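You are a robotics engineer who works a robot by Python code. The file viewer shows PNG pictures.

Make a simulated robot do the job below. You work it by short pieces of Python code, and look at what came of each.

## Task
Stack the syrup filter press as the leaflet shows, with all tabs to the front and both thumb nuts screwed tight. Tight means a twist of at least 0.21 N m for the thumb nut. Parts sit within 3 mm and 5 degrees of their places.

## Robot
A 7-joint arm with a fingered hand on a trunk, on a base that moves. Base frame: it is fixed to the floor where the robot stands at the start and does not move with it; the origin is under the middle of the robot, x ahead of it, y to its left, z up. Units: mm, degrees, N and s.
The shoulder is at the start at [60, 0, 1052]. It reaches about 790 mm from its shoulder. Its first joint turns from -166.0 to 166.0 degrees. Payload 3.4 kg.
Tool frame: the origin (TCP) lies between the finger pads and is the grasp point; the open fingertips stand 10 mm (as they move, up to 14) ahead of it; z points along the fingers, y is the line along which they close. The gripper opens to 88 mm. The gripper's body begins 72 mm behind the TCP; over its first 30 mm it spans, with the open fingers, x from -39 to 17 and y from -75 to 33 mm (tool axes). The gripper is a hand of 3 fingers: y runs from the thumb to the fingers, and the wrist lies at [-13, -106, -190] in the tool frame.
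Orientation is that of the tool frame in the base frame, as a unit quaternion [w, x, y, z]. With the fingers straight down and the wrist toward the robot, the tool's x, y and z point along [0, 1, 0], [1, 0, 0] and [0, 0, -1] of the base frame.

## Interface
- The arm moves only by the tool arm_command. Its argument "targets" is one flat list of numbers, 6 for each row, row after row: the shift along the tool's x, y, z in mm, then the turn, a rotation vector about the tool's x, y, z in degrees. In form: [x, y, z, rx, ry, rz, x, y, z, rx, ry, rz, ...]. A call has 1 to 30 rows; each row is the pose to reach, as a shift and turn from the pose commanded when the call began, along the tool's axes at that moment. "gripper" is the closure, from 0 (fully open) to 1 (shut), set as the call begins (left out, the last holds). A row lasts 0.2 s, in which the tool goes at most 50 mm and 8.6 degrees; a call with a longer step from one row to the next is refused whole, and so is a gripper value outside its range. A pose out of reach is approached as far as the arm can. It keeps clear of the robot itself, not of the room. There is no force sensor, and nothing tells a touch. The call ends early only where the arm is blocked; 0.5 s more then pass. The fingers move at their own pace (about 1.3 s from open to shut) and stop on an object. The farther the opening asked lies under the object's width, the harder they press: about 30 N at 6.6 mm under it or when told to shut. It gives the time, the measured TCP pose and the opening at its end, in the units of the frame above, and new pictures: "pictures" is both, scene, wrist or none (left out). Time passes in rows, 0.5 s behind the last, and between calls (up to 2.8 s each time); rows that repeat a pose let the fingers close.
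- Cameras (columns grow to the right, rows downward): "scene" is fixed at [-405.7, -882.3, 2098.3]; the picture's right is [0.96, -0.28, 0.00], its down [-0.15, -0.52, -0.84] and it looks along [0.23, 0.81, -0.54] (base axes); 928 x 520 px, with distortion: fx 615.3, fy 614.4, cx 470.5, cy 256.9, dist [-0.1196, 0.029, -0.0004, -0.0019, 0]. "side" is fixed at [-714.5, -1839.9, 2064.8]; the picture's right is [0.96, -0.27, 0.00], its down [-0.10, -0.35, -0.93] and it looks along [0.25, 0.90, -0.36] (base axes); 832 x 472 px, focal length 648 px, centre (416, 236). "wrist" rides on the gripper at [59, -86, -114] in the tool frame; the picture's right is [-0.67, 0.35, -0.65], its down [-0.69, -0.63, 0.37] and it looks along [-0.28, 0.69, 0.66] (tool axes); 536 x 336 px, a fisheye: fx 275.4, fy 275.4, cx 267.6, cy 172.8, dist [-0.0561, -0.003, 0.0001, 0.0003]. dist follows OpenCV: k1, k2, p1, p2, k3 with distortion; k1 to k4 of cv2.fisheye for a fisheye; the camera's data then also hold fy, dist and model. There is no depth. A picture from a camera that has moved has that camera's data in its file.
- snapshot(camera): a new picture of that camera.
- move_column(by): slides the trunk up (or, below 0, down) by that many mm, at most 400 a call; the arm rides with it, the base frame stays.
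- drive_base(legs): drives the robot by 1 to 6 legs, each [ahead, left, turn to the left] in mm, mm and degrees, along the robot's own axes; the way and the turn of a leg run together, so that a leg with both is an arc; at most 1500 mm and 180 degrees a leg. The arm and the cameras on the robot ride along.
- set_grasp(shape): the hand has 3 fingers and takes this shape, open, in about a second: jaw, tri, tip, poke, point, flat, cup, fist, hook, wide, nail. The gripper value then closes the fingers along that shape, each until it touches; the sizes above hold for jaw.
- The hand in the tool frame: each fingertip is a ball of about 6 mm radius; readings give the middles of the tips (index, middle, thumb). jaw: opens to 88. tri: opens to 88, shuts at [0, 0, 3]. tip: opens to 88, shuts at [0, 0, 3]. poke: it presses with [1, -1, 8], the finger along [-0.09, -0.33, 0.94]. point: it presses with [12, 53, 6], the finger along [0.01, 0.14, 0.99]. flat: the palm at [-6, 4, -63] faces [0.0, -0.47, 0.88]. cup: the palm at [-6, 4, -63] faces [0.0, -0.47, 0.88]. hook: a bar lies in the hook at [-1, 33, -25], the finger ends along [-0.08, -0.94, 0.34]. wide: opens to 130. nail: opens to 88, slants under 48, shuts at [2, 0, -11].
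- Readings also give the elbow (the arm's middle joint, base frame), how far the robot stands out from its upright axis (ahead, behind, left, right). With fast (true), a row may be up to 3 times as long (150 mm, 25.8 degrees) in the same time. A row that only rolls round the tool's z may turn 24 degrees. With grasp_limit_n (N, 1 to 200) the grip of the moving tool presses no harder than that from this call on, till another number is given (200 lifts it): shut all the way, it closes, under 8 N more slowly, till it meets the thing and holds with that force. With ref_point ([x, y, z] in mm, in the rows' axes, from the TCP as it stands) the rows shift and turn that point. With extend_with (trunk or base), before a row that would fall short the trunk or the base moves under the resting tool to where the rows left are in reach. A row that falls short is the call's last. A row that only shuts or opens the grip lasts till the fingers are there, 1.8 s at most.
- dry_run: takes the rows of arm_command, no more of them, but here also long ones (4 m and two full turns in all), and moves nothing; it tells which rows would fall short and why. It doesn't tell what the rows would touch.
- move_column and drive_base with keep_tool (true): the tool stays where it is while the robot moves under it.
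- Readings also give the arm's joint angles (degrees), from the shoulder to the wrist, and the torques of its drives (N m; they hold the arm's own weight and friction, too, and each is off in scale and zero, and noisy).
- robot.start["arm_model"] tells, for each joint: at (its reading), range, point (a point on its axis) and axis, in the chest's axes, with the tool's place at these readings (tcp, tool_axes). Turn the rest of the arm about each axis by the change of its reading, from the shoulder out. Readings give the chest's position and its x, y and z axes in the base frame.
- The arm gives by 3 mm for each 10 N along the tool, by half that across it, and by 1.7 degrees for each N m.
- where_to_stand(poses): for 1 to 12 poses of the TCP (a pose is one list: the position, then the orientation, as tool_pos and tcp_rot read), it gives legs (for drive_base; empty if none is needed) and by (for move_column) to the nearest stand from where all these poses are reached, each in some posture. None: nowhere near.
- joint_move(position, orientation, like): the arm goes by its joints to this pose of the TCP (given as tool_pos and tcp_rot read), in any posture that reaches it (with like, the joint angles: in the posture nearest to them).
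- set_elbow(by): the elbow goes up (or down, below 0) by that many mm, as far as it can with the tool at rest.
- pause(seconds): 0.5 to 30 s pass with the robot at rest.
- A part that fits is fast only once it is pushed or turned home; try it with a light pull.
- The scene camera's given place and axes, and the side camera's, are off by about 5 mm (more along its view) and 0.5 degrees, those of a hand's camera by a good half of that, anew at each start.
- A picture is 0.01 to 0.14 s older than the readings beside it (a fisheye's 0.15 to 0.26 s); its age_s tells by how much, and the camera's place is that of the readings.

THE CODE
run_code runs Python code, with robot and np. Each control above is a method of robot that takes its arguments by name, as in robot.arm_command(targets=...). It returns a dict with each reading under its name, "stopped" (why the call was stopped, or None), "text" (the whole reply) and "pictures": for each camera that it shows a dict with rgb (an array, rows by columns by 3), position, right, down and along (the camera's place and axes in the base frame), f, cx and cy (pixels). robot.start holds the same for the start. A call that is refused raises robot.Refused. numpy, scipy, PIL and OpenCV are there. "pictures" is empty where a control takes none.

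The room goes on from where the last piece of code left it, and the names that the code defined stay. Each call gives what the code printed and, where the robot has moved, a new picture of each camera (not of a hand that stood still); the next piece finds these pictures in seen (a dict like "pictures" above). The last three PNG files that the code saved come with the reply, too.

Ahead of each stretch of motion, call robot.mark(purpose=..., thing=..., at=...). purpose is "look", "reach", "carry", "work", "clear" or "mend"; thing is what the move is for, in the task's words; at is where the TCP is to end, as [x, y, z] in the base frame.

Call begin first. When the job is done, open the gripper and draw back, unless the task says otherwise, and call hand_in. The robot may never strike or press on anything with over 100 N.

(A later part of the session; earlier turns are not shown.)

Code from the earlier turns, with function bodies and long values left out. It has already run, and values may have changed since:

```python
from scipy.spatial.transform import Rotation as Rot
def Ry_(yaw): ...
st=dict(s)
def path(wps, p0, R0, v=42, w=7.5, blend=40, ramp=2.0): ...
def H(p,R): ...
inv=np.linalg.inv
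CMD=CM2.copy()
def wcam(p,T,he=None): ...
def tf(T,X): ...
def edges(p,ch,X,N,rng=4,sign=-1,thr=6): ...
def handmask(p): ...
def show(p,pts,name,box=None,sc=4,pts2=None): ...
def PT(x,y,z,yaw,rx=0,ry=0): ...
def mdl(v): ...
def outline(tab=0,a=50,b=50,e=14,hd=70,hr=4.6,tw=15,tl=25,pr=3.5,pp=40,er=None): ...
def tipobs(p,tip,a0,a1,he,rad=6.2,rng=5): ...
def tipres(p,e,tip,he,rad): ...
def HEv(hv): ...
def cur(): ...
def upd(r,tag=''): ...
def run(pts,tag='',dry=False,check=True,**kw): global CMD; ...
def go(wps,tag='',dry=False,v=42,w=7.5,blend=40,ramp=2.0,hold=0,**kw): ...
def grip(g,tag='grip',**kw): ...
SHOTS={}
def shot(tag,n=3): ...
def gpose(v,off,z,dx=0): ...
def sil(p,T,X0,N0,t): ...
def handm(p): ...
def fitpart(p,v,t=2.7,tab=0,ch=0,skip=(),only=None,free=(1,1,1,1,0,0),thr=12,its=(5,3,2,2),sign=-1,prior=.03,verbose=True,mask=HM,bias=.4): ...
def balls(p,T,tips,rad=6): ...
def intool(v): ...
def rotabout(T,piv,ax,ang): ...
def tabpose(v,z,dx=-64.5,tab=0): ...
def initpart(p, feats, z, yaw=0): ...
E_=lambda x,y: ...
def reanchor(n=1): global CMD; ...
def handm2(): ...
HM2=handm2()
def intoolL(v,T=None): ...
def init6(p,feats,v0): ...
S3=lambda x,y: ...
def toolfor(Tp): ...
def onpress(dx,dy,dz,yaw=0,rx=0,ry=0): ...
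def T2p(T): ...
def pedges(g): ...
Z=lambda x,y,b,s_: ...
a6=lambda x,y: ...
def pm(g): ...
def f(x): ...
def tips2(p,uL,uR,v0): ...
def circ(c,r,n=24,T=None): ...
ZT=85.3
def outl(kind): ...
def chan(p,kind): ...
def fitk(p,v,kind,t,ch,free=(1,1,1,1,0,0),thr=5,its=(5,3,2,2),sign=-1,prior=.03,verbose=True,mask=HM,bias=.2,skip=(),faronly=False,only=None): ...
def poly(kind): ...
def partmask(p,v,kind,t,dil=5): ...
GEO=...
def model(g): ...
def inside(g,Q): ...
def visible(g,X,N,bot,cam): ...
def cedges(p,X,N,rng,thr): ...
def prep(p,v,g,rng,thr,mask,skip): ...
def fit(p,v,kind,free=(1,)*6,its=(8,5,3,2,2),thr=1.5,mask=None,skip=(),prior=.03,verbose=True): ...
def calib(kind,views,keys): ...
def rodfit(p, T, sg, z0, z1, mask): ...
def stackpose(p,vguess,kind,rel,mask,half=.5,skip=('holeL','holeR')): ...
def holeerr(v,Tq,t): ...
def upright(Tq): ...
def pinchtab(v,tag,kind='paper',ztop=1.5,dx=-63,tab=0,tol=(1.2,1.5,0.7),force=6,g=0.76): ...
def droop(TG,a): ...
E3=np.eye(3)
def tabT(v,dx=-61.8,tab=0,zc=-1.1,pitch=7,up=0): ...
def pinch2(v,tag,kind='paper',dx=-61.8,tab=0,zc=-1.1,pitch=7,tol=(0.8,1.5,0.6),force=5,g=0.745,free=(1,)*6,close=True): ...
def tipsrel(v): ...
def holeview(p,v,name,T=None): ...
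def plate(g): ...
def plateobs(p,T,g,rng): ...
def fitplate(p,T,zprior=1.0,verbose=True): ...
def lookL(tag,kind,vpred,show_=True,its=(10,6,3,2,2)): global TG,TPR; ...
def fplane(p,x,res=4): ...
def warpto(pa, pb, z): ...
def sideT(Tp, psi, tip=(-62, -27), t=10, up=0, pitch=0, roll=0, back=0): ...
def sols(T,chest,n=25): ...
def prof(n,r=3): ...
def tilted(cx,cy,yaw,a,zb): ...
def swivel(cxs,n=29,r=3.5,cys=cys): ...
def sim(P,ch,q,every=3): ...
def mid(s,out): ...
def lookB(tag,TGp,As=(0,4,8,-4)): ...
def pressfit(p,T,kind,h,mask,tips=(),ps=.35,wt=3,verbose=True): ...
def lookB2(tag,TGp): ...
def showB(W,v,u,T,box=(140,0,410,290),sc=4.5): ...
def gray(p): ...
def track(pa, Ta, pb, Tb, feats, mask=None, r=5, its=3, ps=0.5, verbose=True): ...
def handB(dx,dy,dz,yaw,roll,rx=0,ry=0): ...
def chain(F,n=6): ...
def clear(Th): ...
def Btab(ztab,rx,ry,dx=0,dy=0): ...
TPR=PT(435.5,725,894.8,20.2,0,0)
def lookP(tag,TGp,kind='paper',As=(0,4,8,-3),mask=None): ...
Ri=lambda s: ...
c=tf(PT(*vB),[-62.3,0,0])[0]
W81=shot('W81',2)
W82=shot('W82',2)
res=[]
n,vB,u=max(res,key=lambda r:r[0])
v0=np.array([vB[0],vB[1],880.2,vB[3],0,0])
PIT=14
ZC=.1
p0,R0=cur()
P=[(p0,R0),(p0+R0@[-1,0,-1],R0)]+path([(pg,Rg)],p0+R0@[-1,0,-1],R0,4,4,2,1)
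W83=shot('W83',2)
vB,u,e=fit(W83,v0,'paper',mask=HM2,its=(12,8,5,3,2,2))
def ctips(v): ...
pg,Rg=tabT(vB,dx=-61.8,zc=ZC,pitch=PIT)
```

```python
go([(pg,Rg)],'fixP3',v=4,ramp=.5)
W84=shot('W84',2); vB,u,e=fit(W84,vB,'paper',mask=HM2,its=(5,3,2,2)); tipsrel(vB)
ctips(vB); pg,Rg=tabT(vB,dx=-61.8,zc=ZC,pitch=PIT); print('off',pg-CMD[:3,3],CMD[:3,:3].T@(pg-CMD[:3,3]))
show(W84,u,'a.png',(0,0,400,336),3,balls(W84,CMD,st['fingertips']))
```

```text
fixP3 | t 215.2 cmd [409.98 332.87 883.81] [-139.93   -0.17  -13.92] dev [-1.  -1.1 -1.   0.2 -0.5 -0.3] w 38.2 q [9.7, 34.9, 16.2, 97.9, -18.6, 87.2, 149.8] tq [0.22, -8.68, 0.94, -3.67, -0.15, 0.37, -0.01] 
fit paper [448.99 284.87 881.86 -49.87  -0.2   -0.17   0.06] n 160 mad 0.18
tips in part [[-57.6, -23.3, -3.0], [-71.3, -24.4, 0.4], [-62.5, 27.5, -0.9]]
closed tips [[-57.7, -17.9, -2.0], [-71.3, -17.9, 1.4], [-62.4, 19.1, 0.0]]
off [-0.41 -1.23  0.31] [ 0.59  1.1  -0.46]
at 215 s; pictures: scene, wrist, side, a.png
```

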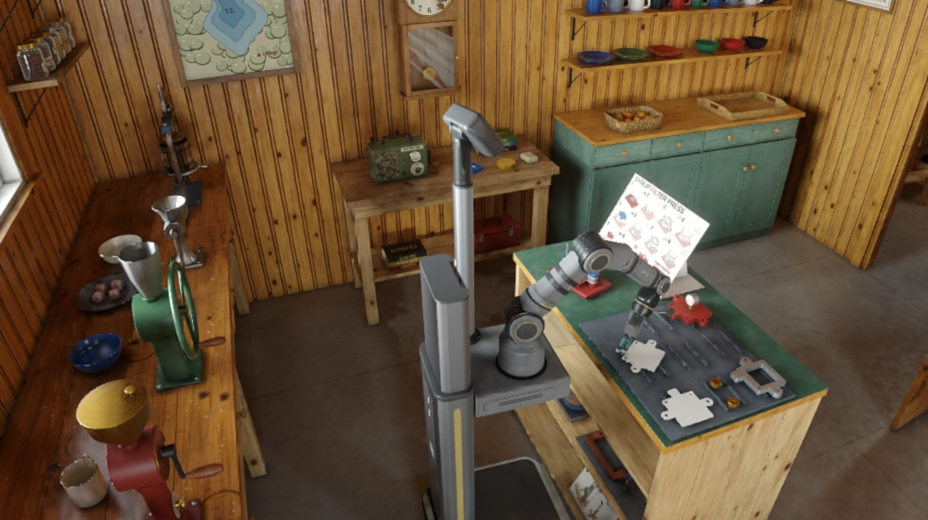

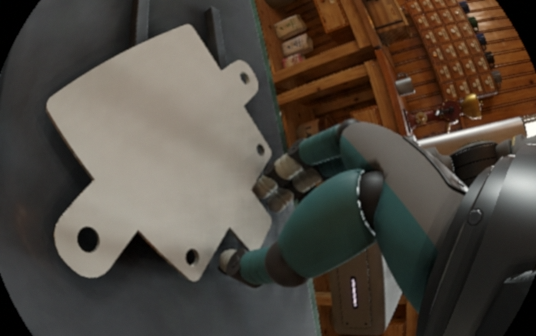

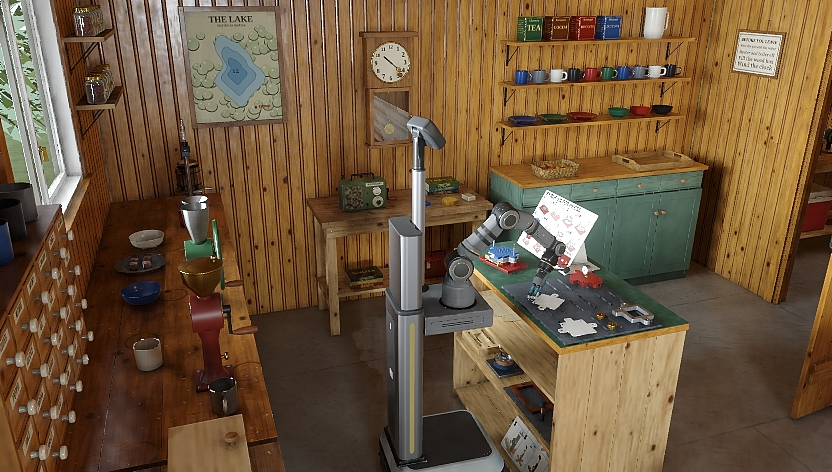

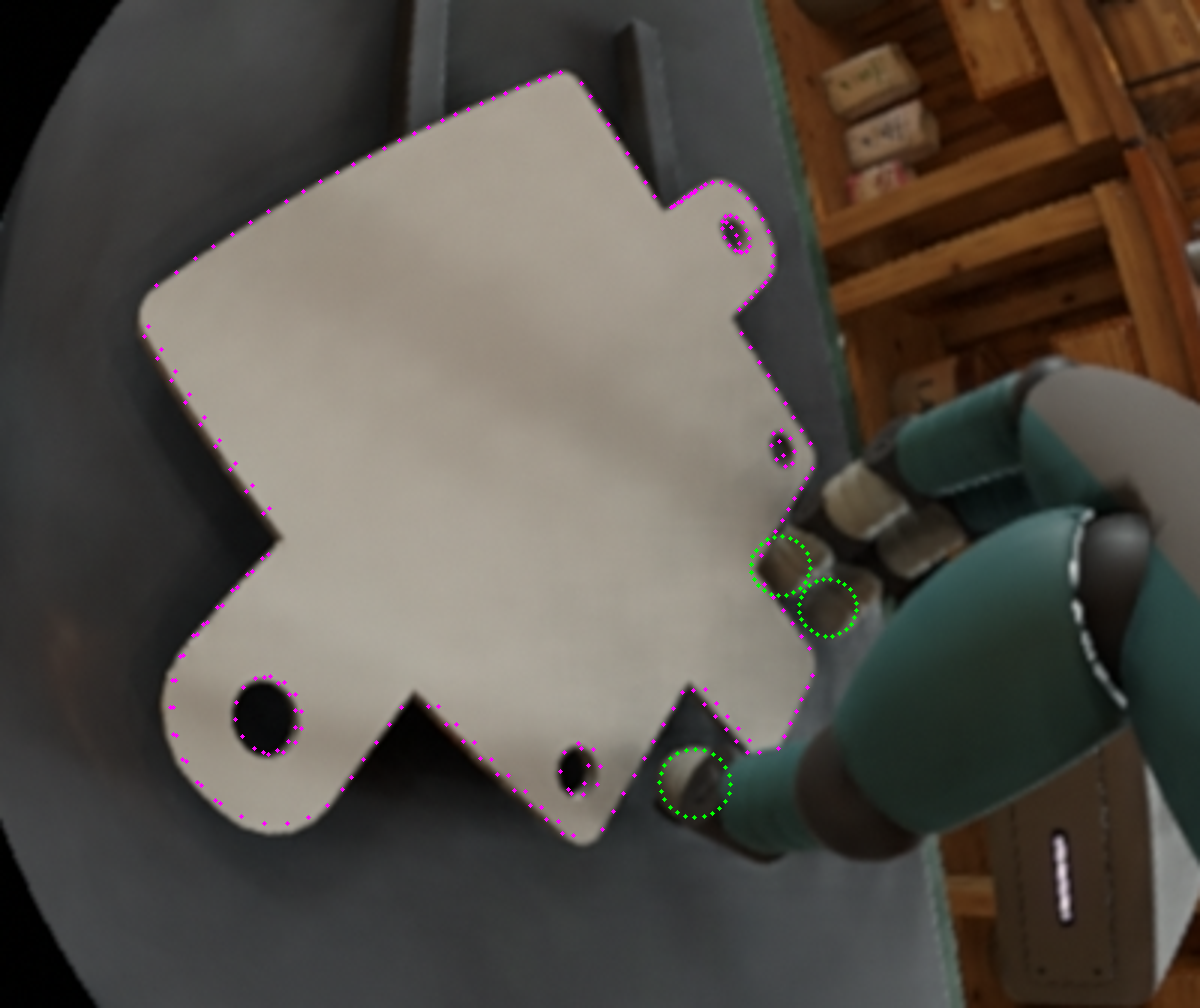

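```python
GEO['ptop']={**GEO['paper'],'t':0.01}
v1,u1,e1=fit(W84,vB,'ptop',mask=HM2,its=(3,2,2)); ctips(v1)
show(W84,u1,'a.png',(30,130,260,300),5.5,e1)
for k in ['W45','gripA2','W16','gripP3']:
    p=SHOTS[k]; T=p['T']@inv(H(*tabT(np.zeros(6),pitch={'W45':-2,'gripA2':8,'W16':0,'gripP3':7}[k])))
    for kind in ('paper','ptop'):
        v_,u_,e_=fit(p,T2p(T),kind,mask=HM2,its=(12,8,5,3,2,2)); print(k,kind,tf(inv(PT(*v_))@p['T'],[[5,19,3],[-9,19,3],[0,-18,2.2]])[:,2].round(1))
```

```text
fit ptop [449.41 285.28 881.55 -49.88  -0.53  -0.1    0.47] n 165 mad 0.11
closed tips [[-57.7, -18.5, -1.9], [-71.3, -18.5, 1.5], [-62.3, 18.5, 0.3]]
fit paper [521.63 502.43 896.73  74.02   2.27  10.1    0.33] n 168 mad 0.11
W45 paper [-1.4 -1.9 -1.3]
fit ptop [520.95 502.62 896.8   74.02   1.83  10.23   0.43] n 163 mad 0.18
W45 ptop [-1.7 -2.3 -1.3]
fit paper [522.26 503.26 874.5   76.99  -4.38   9.67   0.34] n 169 mad 0.1
gripA2 paper [-3.3 -1.3 -0.9]
fit ptop [521.65 503.37 874.45  77.01  -4.74   9.75   0.47] n 163 mad 0.19
gripA2 ptop [-3.5 -1.6 -0.9]
fit paper [715.69 270.   879.01  11.99   0.2    0.24   0.25] n 165 mad 0.1
W16 paper [-1.5 -1.5 -0.8]
fit ptop [715.54 270.56 878.87  11.92  -0.19   0.36   0.51] n 166 mad 0.16
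W16 ptop [-1.6 -1.7 -0.7]
fit paper [438.49 245.53 880.99   4.08  -0.25   0.27   0.18] n 163 mad 0.1
gripP3 paper [-3.6 -1.9 -2.1]
fit ptop [438.44 245.68 880.72   4.05  -0.43   0.32   0.45] n 164 mad 0.1
gripP3 ptop [-3.4 -1.8 -1.9]
at 215 s; pictures: a.png
```

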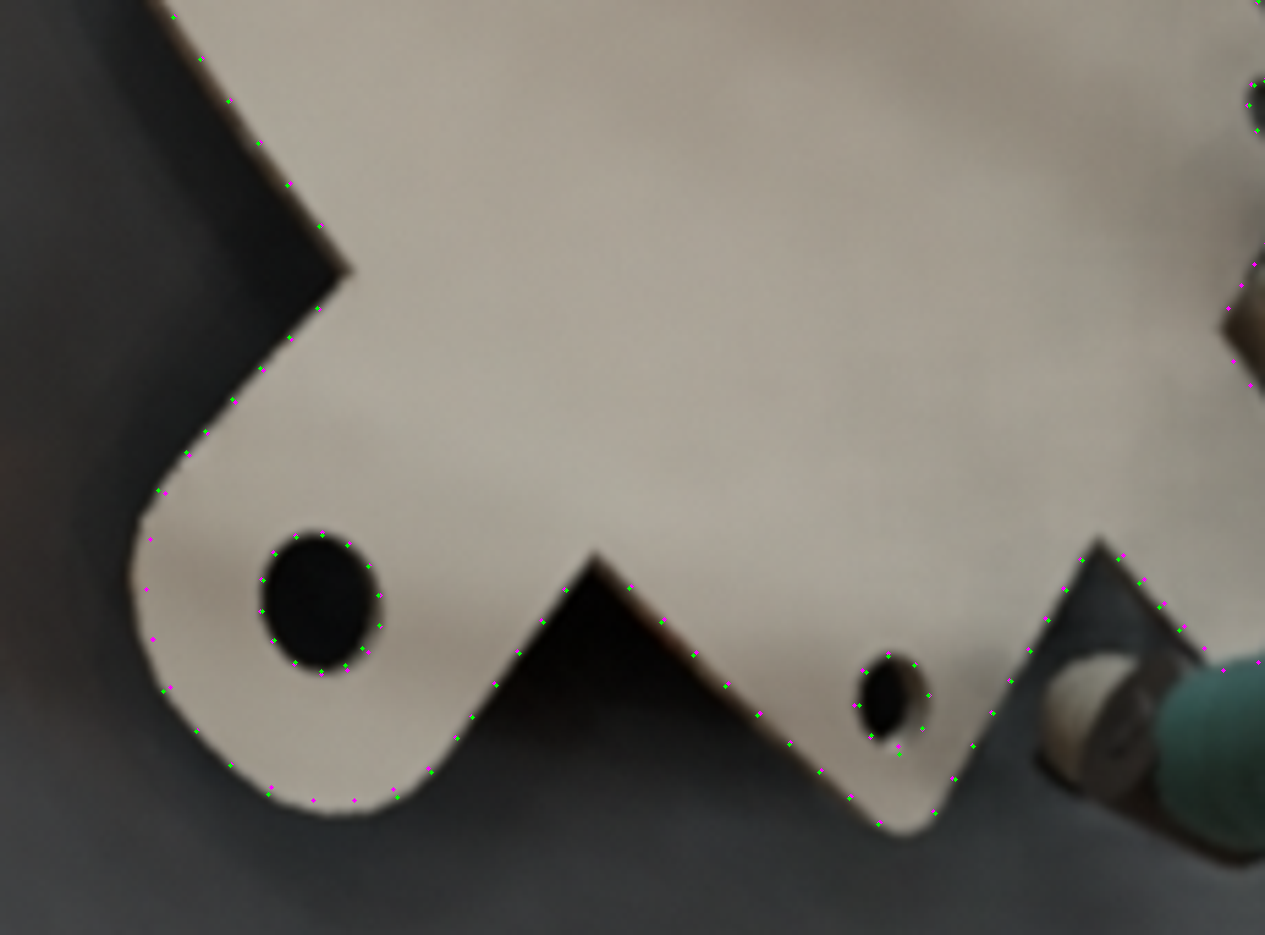

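```python
grip(0.745,grasp_limit_n=8)
W85=shot('W85',2); vB,u,e=fit(W85,vB,'paper',mask=HM2,its=(8,5,3,2,2)); tipsrel(vB); ctips(vB)
TG=inv(CMD)@PT(*vB)
robot.mark(purpose='carry',thing='filter paper',at=[float(x) for x in toolfor(onpress(0,0,35))[0]])
go([(CMD[:3,3]+[0,0,24],CMD[:3,:3])],'liftP3',v=6,ramp=1.5)
W86,vB=lookP('W86',TG); ctips(vB)
```

```text
grip | t 216.4 cmd [409.98 332.87 883.81] [-139.93   -0.17  -13.92] dev [-1.  -1.2 -1.   0.2 -0.5 -0.3] w 23.7 q [9.8, 34.9, 16.2, 97.9, -18.6, 87.2, 149.8] tq [-0.04, -8.31, 1.44, -4.09, -0.1, 0.41, 0.02] 
[[4.8, 17.2, 3.0], [-9.4, 16.9, 3.7], [0.0, -18.6, 1.7]]
fit paper [450.51 286.37 882.03 -49.99  -0.01  -0.04  -0.01] n 159 mad 0.17
tips in part [[-57.7, -18.4, -2.2], [-71.7, -18.1, 0.5], [-62.1, 17.4, 0.1]]
closed tips [[-57.5, -20.2, -2.2], [-71.1, -20.2, 1.1], [-62.2, 16.8, -0.4]]
liftP3 | t 218.2 cmd [409.98 332.87 907.81] [-139.93   -0.17  -13.92] dev [-0.4 -0.8 -2.6  0.3 -0.4 -0.3] w 25.5 q [9.9, 31.9, 16.2, 97.6, -17.9, 90.2, 148.6] tq [0.05, -7.68, 1.09, -4.39, -0.08, 0.4, 0.03] 
paper [450.81 286.98 898.1  -50.14  -0.96   7.22] 163 change in hand [-0.27  0.62 -7.92 -0.15 -0.96  7.25]
tips in part [[-57.6, -19.2, -1.9], [-71.8, -18.9, -0.9], [-62.0, 17.8, -0.0]]
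[[4.8, 17.2, 3.0], [-9.4, 16.9, 3.7], [0.5, -19.8, 2.1]]
closed tips [[-57.4, -21.0, -1.9], [-71.3, -21.0, -0.3], [-62.5, 16.0, -0.1]]
at 218 s; pictures: scene, wrist, side, a.png
```

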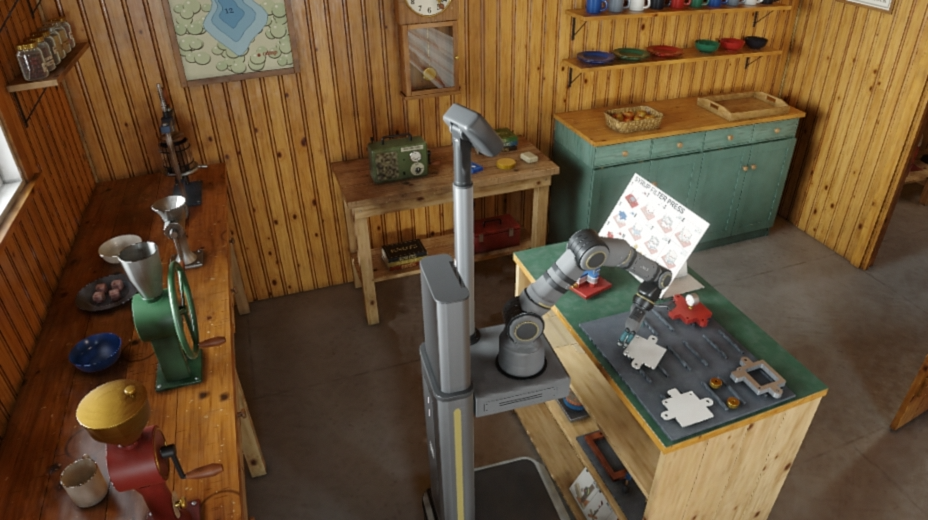

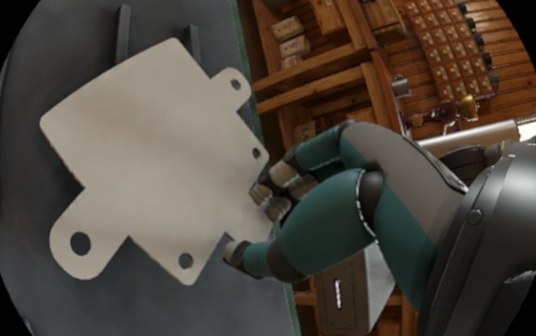

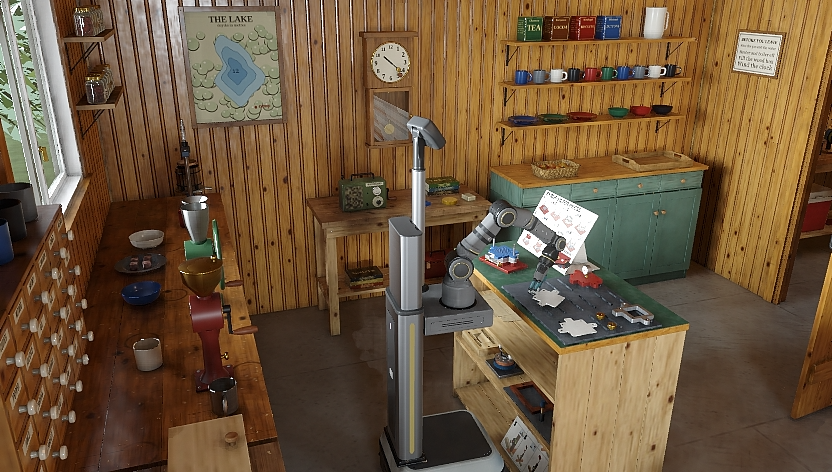

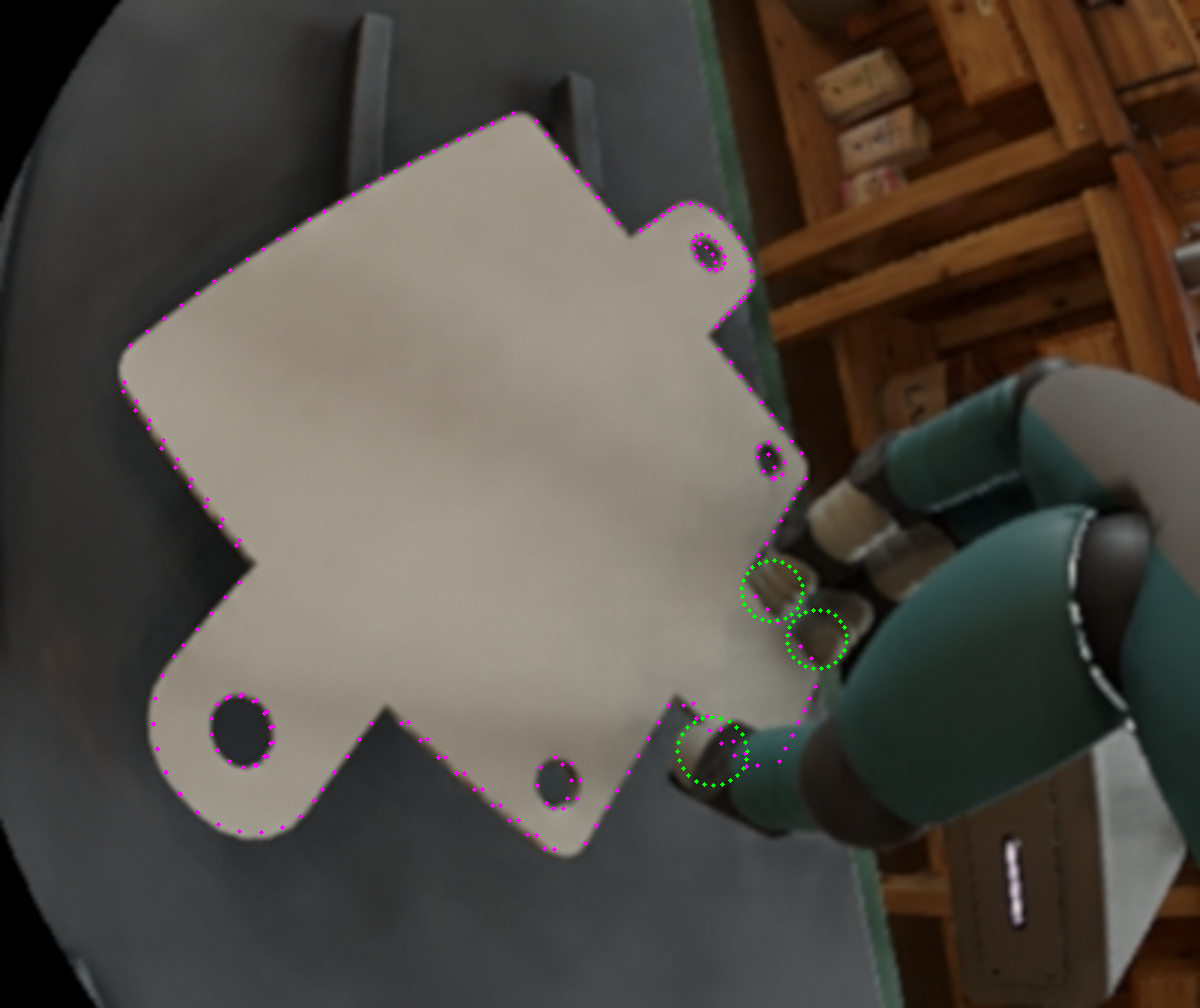

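```python
TG=inv(CMD)@PT(*vB)
wps=[toolfor(PT(450,320,930,-36,0,3)),toolfor(PT(445,490,975,10,0,0))]
P=path(wps,*cur(),20,4.5,50,3); print(len(P))
run(P,'halfP3'); print(st['elbow'])
W87,vB=lookP('W87',TG); ctips(vB)
```

```text
17
halfP3 | t 223.2 cmd [384.17 477.22 976.88] [-79.76   0.76  -6.7 ] dev [-0.5 -2.2 -1.5  0.3 -0.4 -0.1] w 22.7 q [-6.4, 14.0, 35.1, 110.1, -34.8, 86.1, 131.3] tq [-0.16, -5.63, 1.22, -4.62, -0.36, 0.3, 0.03] 
[170.3, 379.3, 1299.6]
paper [444.53 489.36 966.46   9.26   1.9    7.12] 167 change in hand [-0.57 -0.55 -8.54 -0.74  1.9   7.12]
tips in part [[-57.3, -18.9, -0.5], [-71.4, -19.2, -0.6], [-62.2, 17.7, 0.2]]
[[4.7, 16.8, 3.7], [-9.4, 16.9, 3.7], [0.5, -19.8, 2.1]]
closed tips [[-57.0, -21.0, 0.2], [-71.0, -21.3, 0.1], [-62.6, 15.9, 0.2]]
at 223 s; pictures: scene, wrist, side, a.png
```

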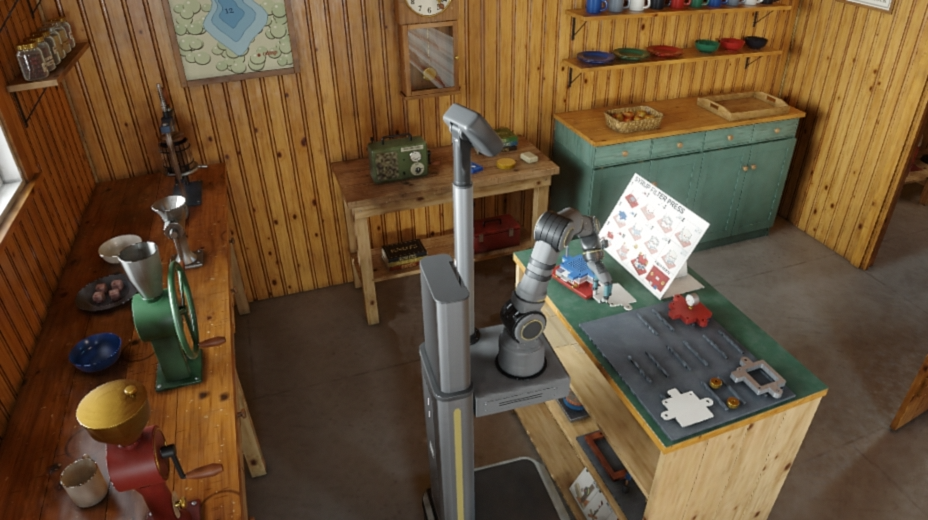

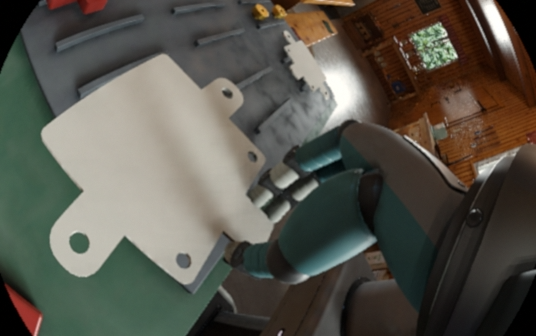

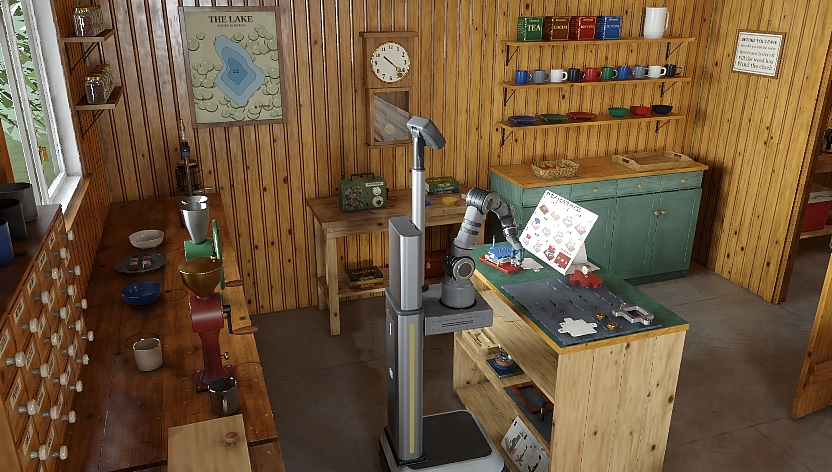

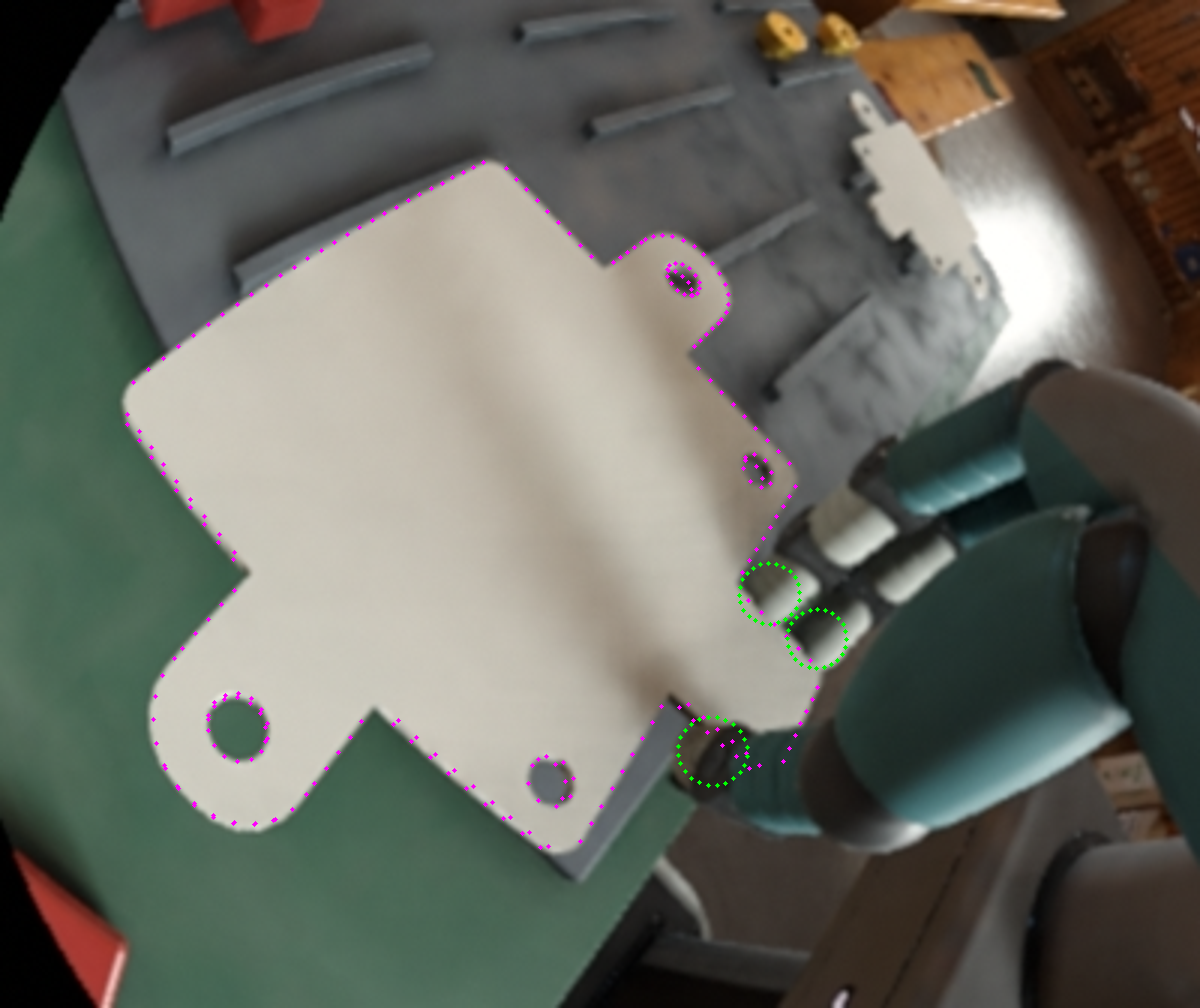

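```python
TG=droop(inv(CMD)@PT(*vB),4)
wps=[toolfor(PT(444,540,1012,13,0,-2)),toolfor(onpress(0,0,ZT+3+19,0,0,0))]
P=path(wps,*cur(),20,3,40,3); print(len(P))
run(P,'toPress'); print(st['elbow'])
W88,vB=lookP('W88',TG,As=(0,4,-4,8)); ctips(vB)
Tq=fitplate(W88,TPR); h=holeerr(vB,Tq,3)
```

```text
17
toPress | t 227.2 cmd [ 377.51  701.47 1004.92] [-68.93  -1.33   4.4 ] dev [-0.9 -3.9 -1.8  0.5 -0.6 -0.1] w 23.6 q [-41.4, 42.0, 35.7, 68.0, -49.5, 105.5, 145.2] tq [0.24, -9.65, 2.65, -4.61, -0.38, 0.23, 0.07] 
[214.0, 492.1, 1229.2]
paper [435.48 725.22 995.51  20.39  -0.36   5.92] 165 change in hand [ 0.06  0.21 -6.59  0.19 -0.36  5.92]
tips in part [[-57.8, -19.4, 1.2], [-71.7, -19.2, -2.1], [-62.6, 17.7, 0.5]]
[[4.8, 17.3, 2.9], [-9.4, 16.9, 3.7], [0.5, -19.8, 2.1]]
closed tips [[-57.6, -21.1, 1.2], [-71.4, -21.3, -1.3], [-63.0, 15.9, 0.4]]
plate [435.87 725.91 894.95  20.16] n 39 mad 0.03
hole-tip [[-1.21 -0.54 11.84]
 [-0.61 -0.54 12.71]] rel [ -0.6   -0.52 100.56   0.23  -0.36   5.92]
at 227 s; pictures: scene, wrist, side, a.png
```

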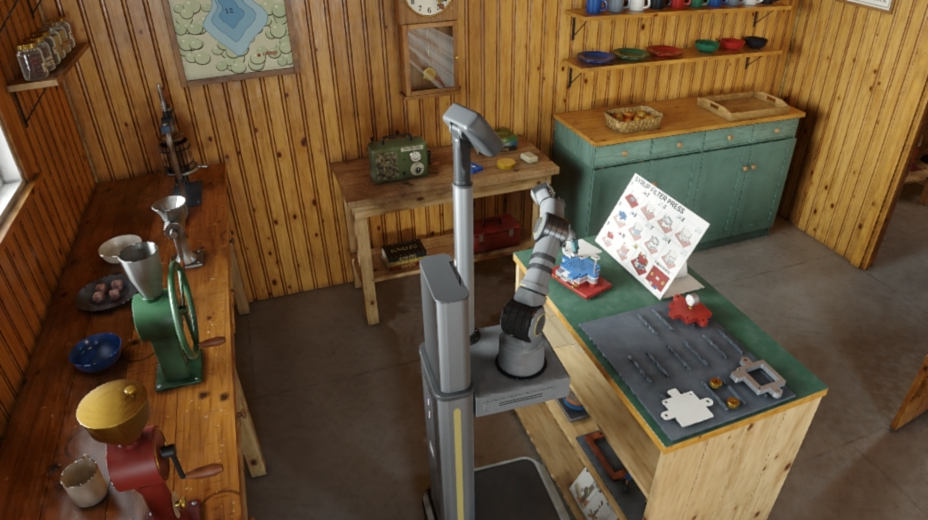

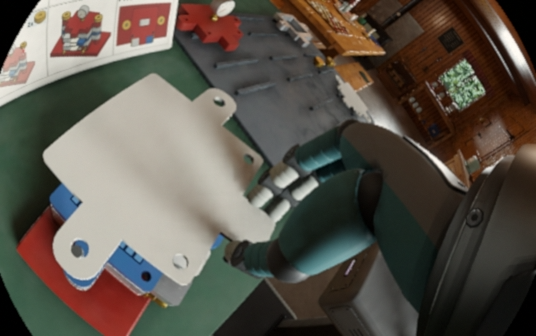

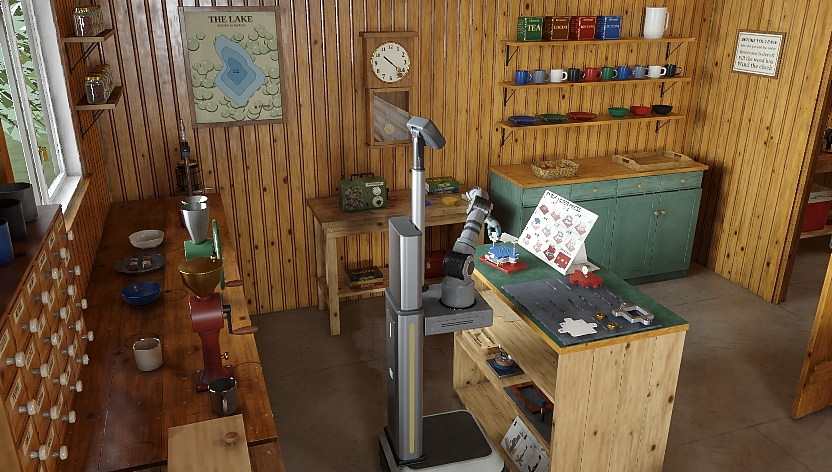

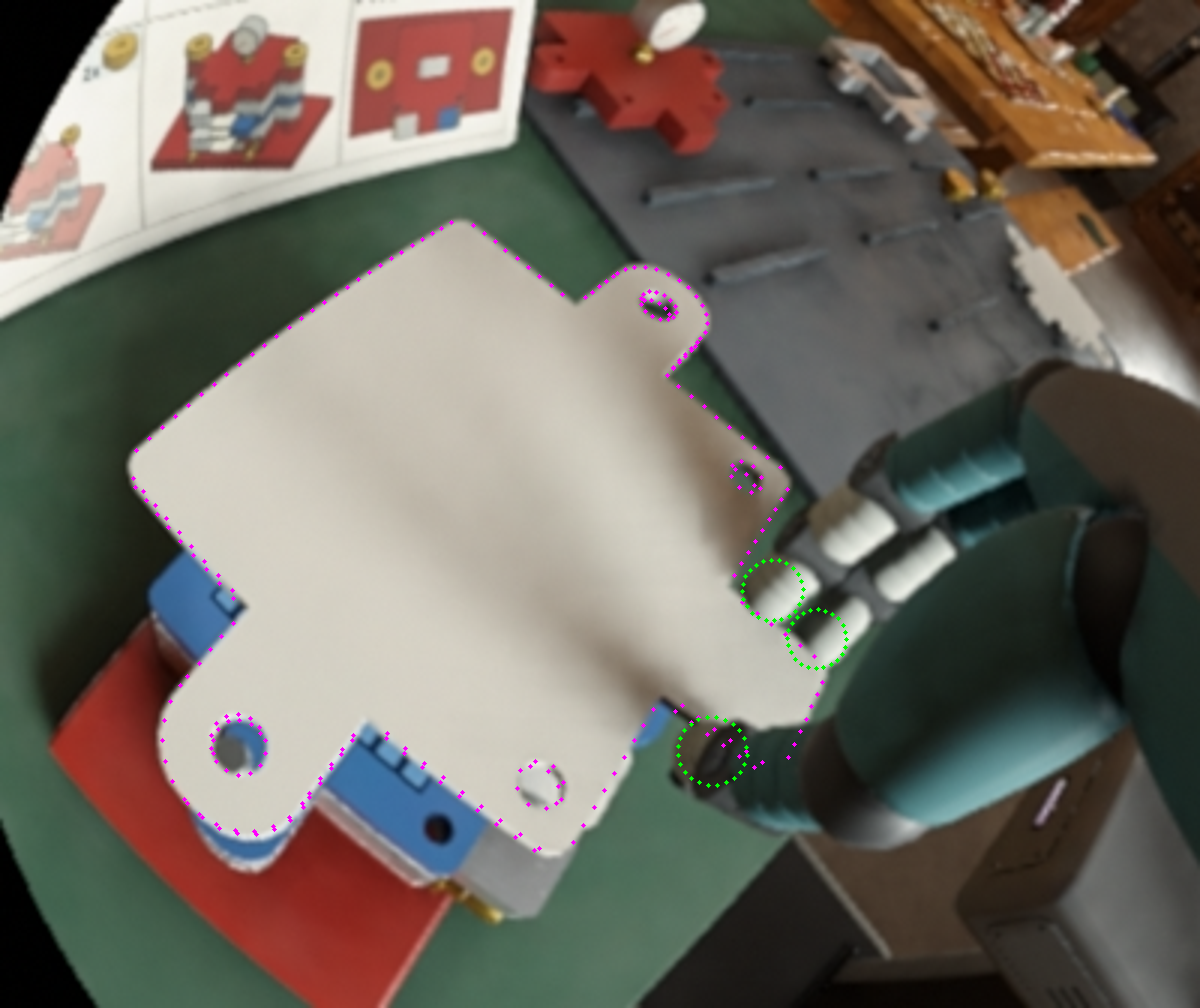

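```python
TPR=Tq; TG=droop(inv(CMD)@PT(*vB),1)
go([toolfor(onpress(.3,0,ZT+3+4,0,0,4.5)),toolfor(onpress(.3,0,ZT-8,0,0,4))],'insertP3',v=6,w=2,blend=3,ramp=1)
W89,vB=lookP('W89',TG,As=(0,4,-4,-8)); ctips(vB)
Tq=fitplate(W89,TPR); h=holeerr(vB,Tq,3)
```

```text
insertP3 | t 229.3 cmd [377.78 702.36 979.54] [-69.23  -1.     7.32] dev [-0.8 -3.4  0.5  0.2 -0.4 -0.3] w 22.2 q [-41.4, 42.2, 34.9, 72.4, -50.0, 100.9, 149.8] tq [-0.31, -8.88, 2.39, -4.7, -0.39, 0.22, 0.02] 
paper [436.17 726.09 970.89  20.12   0.78   4.9 ] 166 change in hand [ 0.14  0.06 -1.36 -0.02  0.78  0.9 ]
tips in part [[-57.7, -19.2, 0.3], [-71.7, -19.3, -1.8], [-63.4, 17.8, 0.3]]
[[4.8, 17.0, 4.6], [-9.4, 16.9, 3.7], [-0.2, -20.0, 2.3]]
closed tips [[-57.8, -21.1, 2.0], [-71.5, -21.3, -1.0], [-63.2, 15.8, 0.5]]
plate [437.28 725.85 894.82  20.2 ] n 33 mad 0.03
hole-tip [[ -1.09   0.64 -11.3 ]
 [ -1.36   0.66 -13.14]] rel [-0.97  0.61 76.07 -0.08  0.78  4.9 ]
at 229 s; pictures: scene, wrist, side, a.png
```

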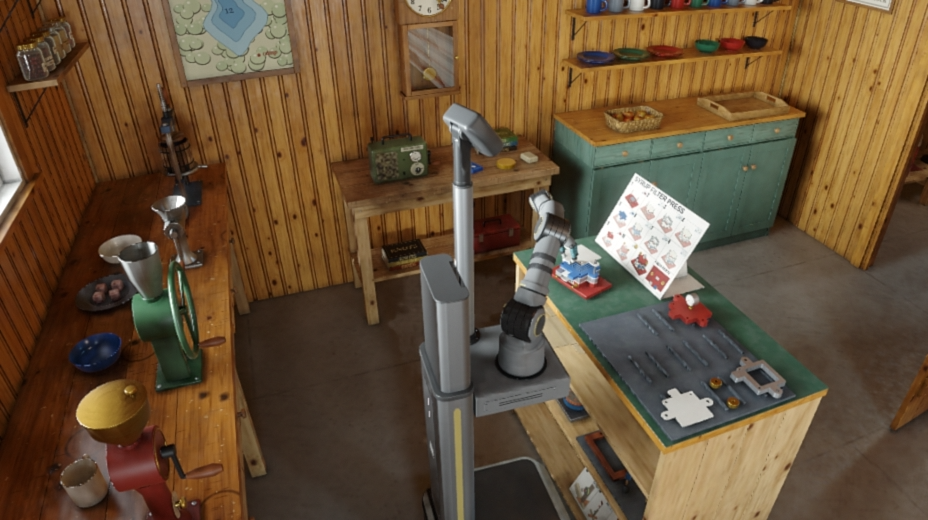

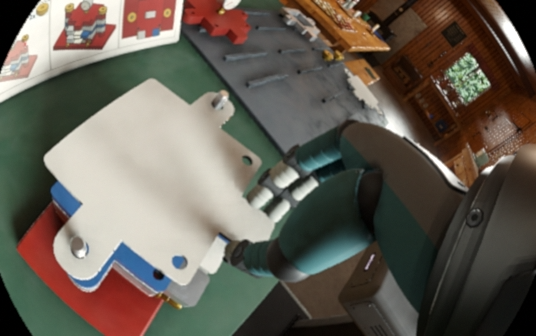

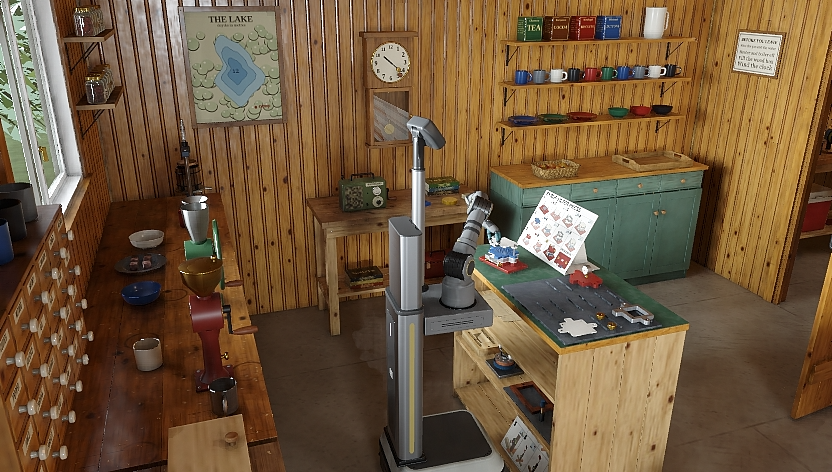

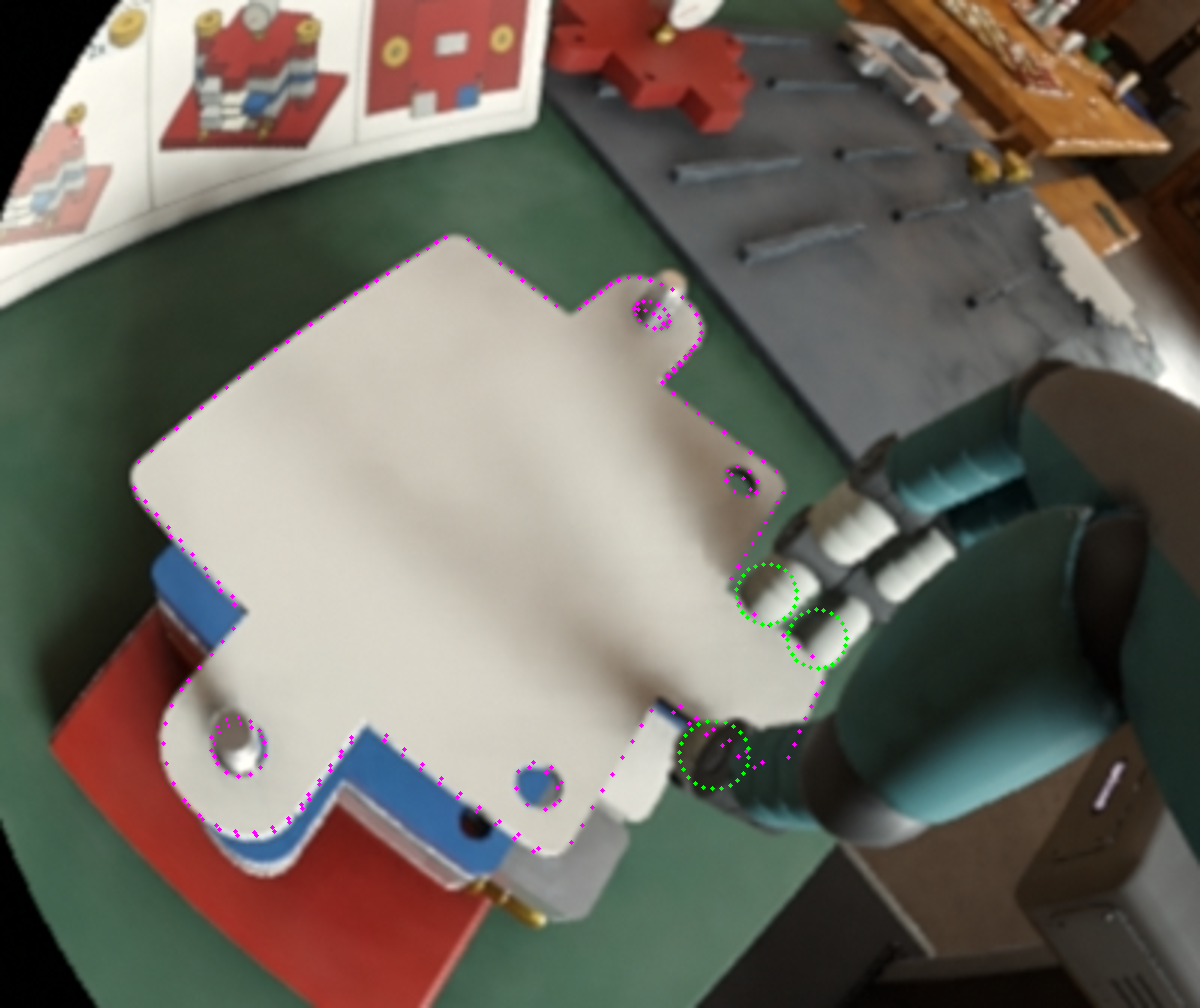

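```python
TPR=Tq; TG=inv(CMD)@PT(*vB)
def lowerP(stack,tag,ry=3.2,gap=8.3):
    T=onpress(0,0,0,0,0,ry); pz=tf(inv(TPR)@T@inv(TG),st['fingertips'])[:,2].min(); T=onpress(0,0,stack+gap-pz,0,0,ry); print('centre height',stack+gap-pz)
    go([toolfor(T)],tag,v=7,w=1.5,ramp=2)
lowerP(32,'lowerP3')
W90,vB=lookP('W90',TG,As=(0,-3,3)); Tq=fitplate(W90,TPR); print(T2p(inv(Tq)@PT(*vB)),tf(inv(Tq)@CMD,st['fingertips']))
```

```text
centre height 38.09370928547167
lowerP3 | t 231.5 cmd [378.7  702.04 939.72] [-69.17  -1.79   9.02] dev [ 0.  -0.9  0.1  0.2 -0.4 -0.3] w 23.7 q [-42.6, 44.9, 32.9, 75.8, -51.6, 96.1, 154.5] tq [0.45, -8.62, 1.05, -4.2, -0.63, 0.71, 0.08] 
paper [436.02 724.96 946.9   19.41   7.4  -11.52] 168 change in hand [ -2.27  -0.41  13.88  -0.58   7.42 -14.73]
tips in part [[-56.1, -16.4, 4.9], [-69.5, -17.4, 6.2], [-62.9, 18.1, -0.8]]
[[5.3, 13.7, 2.6], [-8.2, 14.3, 2.0], [0.0, -21.5, 3.2]]
plate [436.32 724.93 894.63  20.18] n 28 mad 0.03
[ -0.27   0.13  52.27  -0.77   7.4  -11.52] [[-56.19 -15.29  43.78]
 [-69.6  -16.09  42.27]
 [-61.72  19.79  41.26]]
at 232 s; pictures: scene, wrist, side, a.png
```

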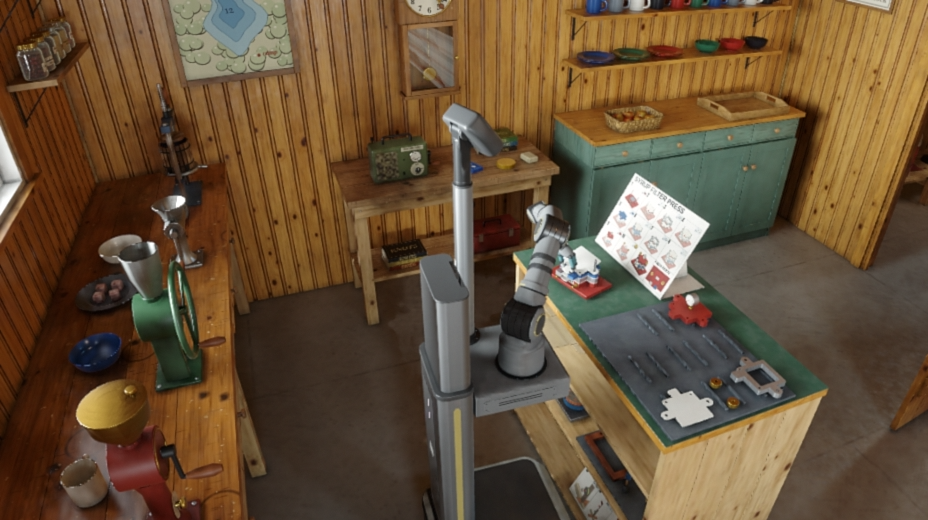

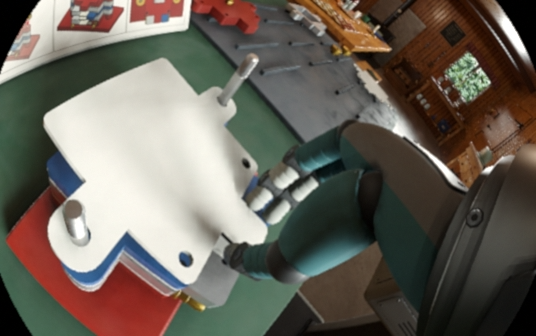

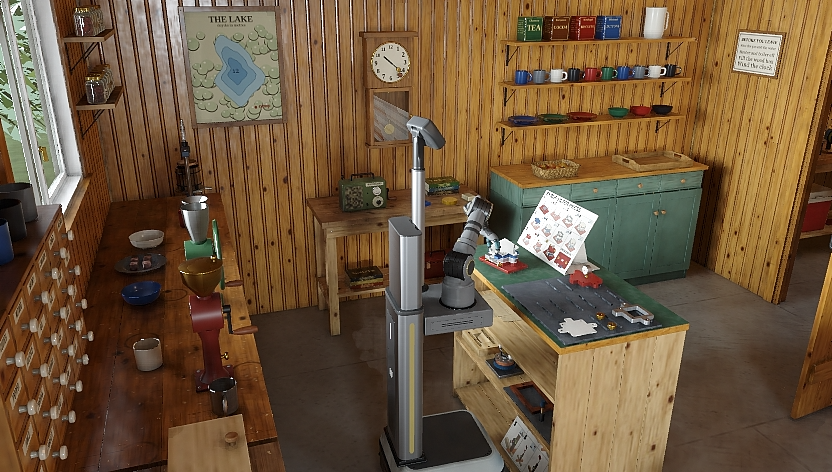

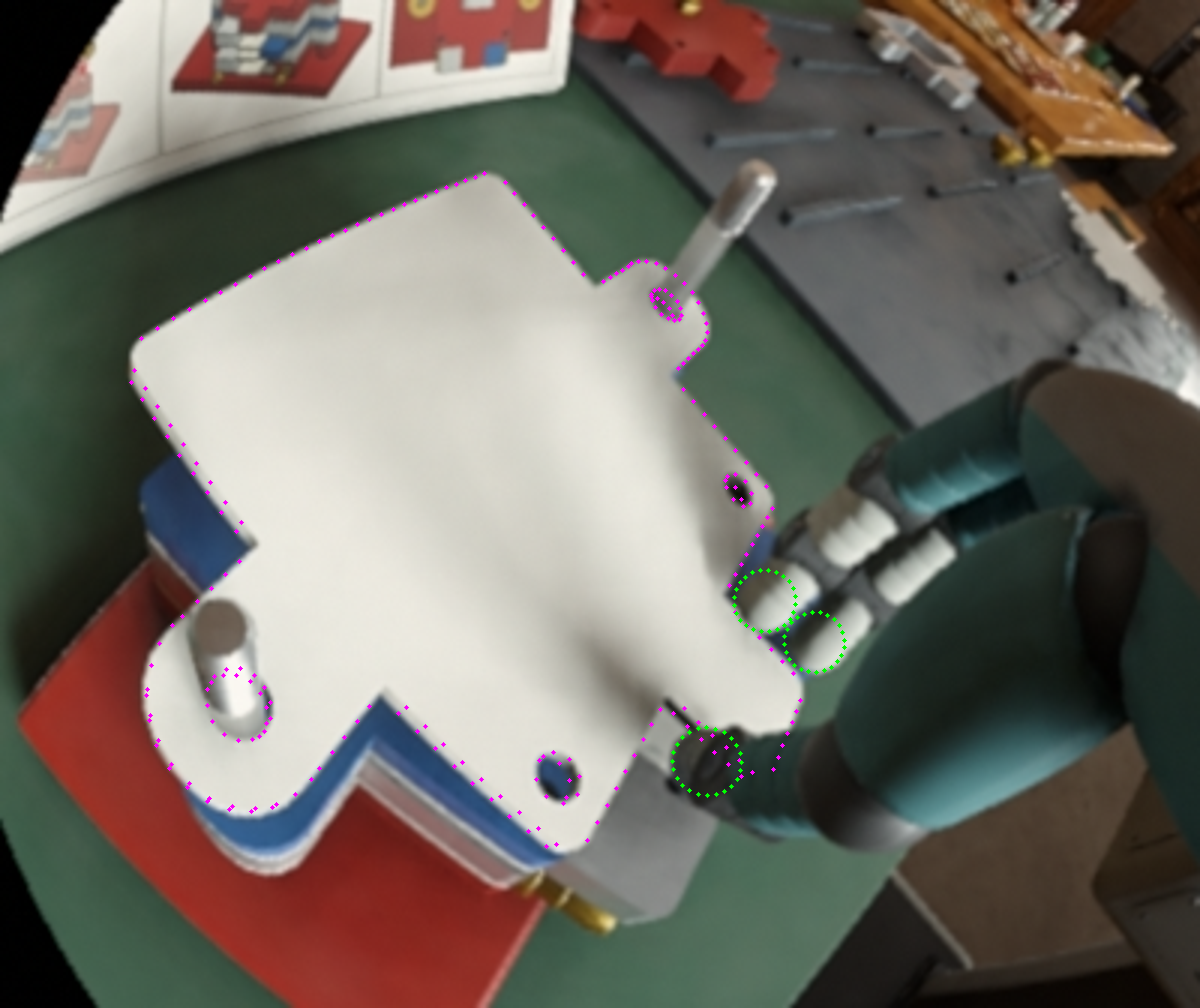

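```python
TPR=Tq
robot.mark(purpose='clear',thing='filter paper',at=[float(x) for x in CMD[:3,3]])
grip(0.55)
def seatcheck(tag,kind,h,vprev=None,mask=None):
    W=shot(tag,2); Tq=fitplate(W,TPR); res=[]
    for v0 in [T2p(Tq@H([0,0,h],E3))]+([vprev] if vprev is not None else []):
        v_,u_,e_=fit(W,v0,kind,mask=HM2 if mask is None else mask,its=(10,6,3,2,2),verbose=False); res.append((len(e_),v_,u_))
    n,v,u=max(res,key=lambda r:r[0]); print(n,'rel',T2p(inv(Tq)@PT(*v))); show(W,u,'a.png',(0,0,400,336),3); return W,v,Tq
W91,vB,Tq=seatcheck('W91','paper',35,vB)
```

```text
grip | t 232.6 cmd [378.7  702.04 939.72] [-69.17  -1.79   9.02] dev [-0.3 -3.4  0.9  0.2 -0.4 -0.3] w 40.0 q [-42.6, 44.9, 32.9, 75.9, -51.7, 96.0, 154.5] tq [-0.08, -9.25, 2.7, -4.68, -0.4, 0.32, 0.04] 
[[5.1, 25.9, 3.4], [-8.5, 24.7, 3.3], [0.0, -27.0, 2.4]]
plate [435.7  725.59 894.62  20.19] n 27 mad 0.03
165 rel [ 0.08  0.8  35.81 -0.11  0.08  0.28]
at 233 s; pictures: scene, wrist, side, a.png
```

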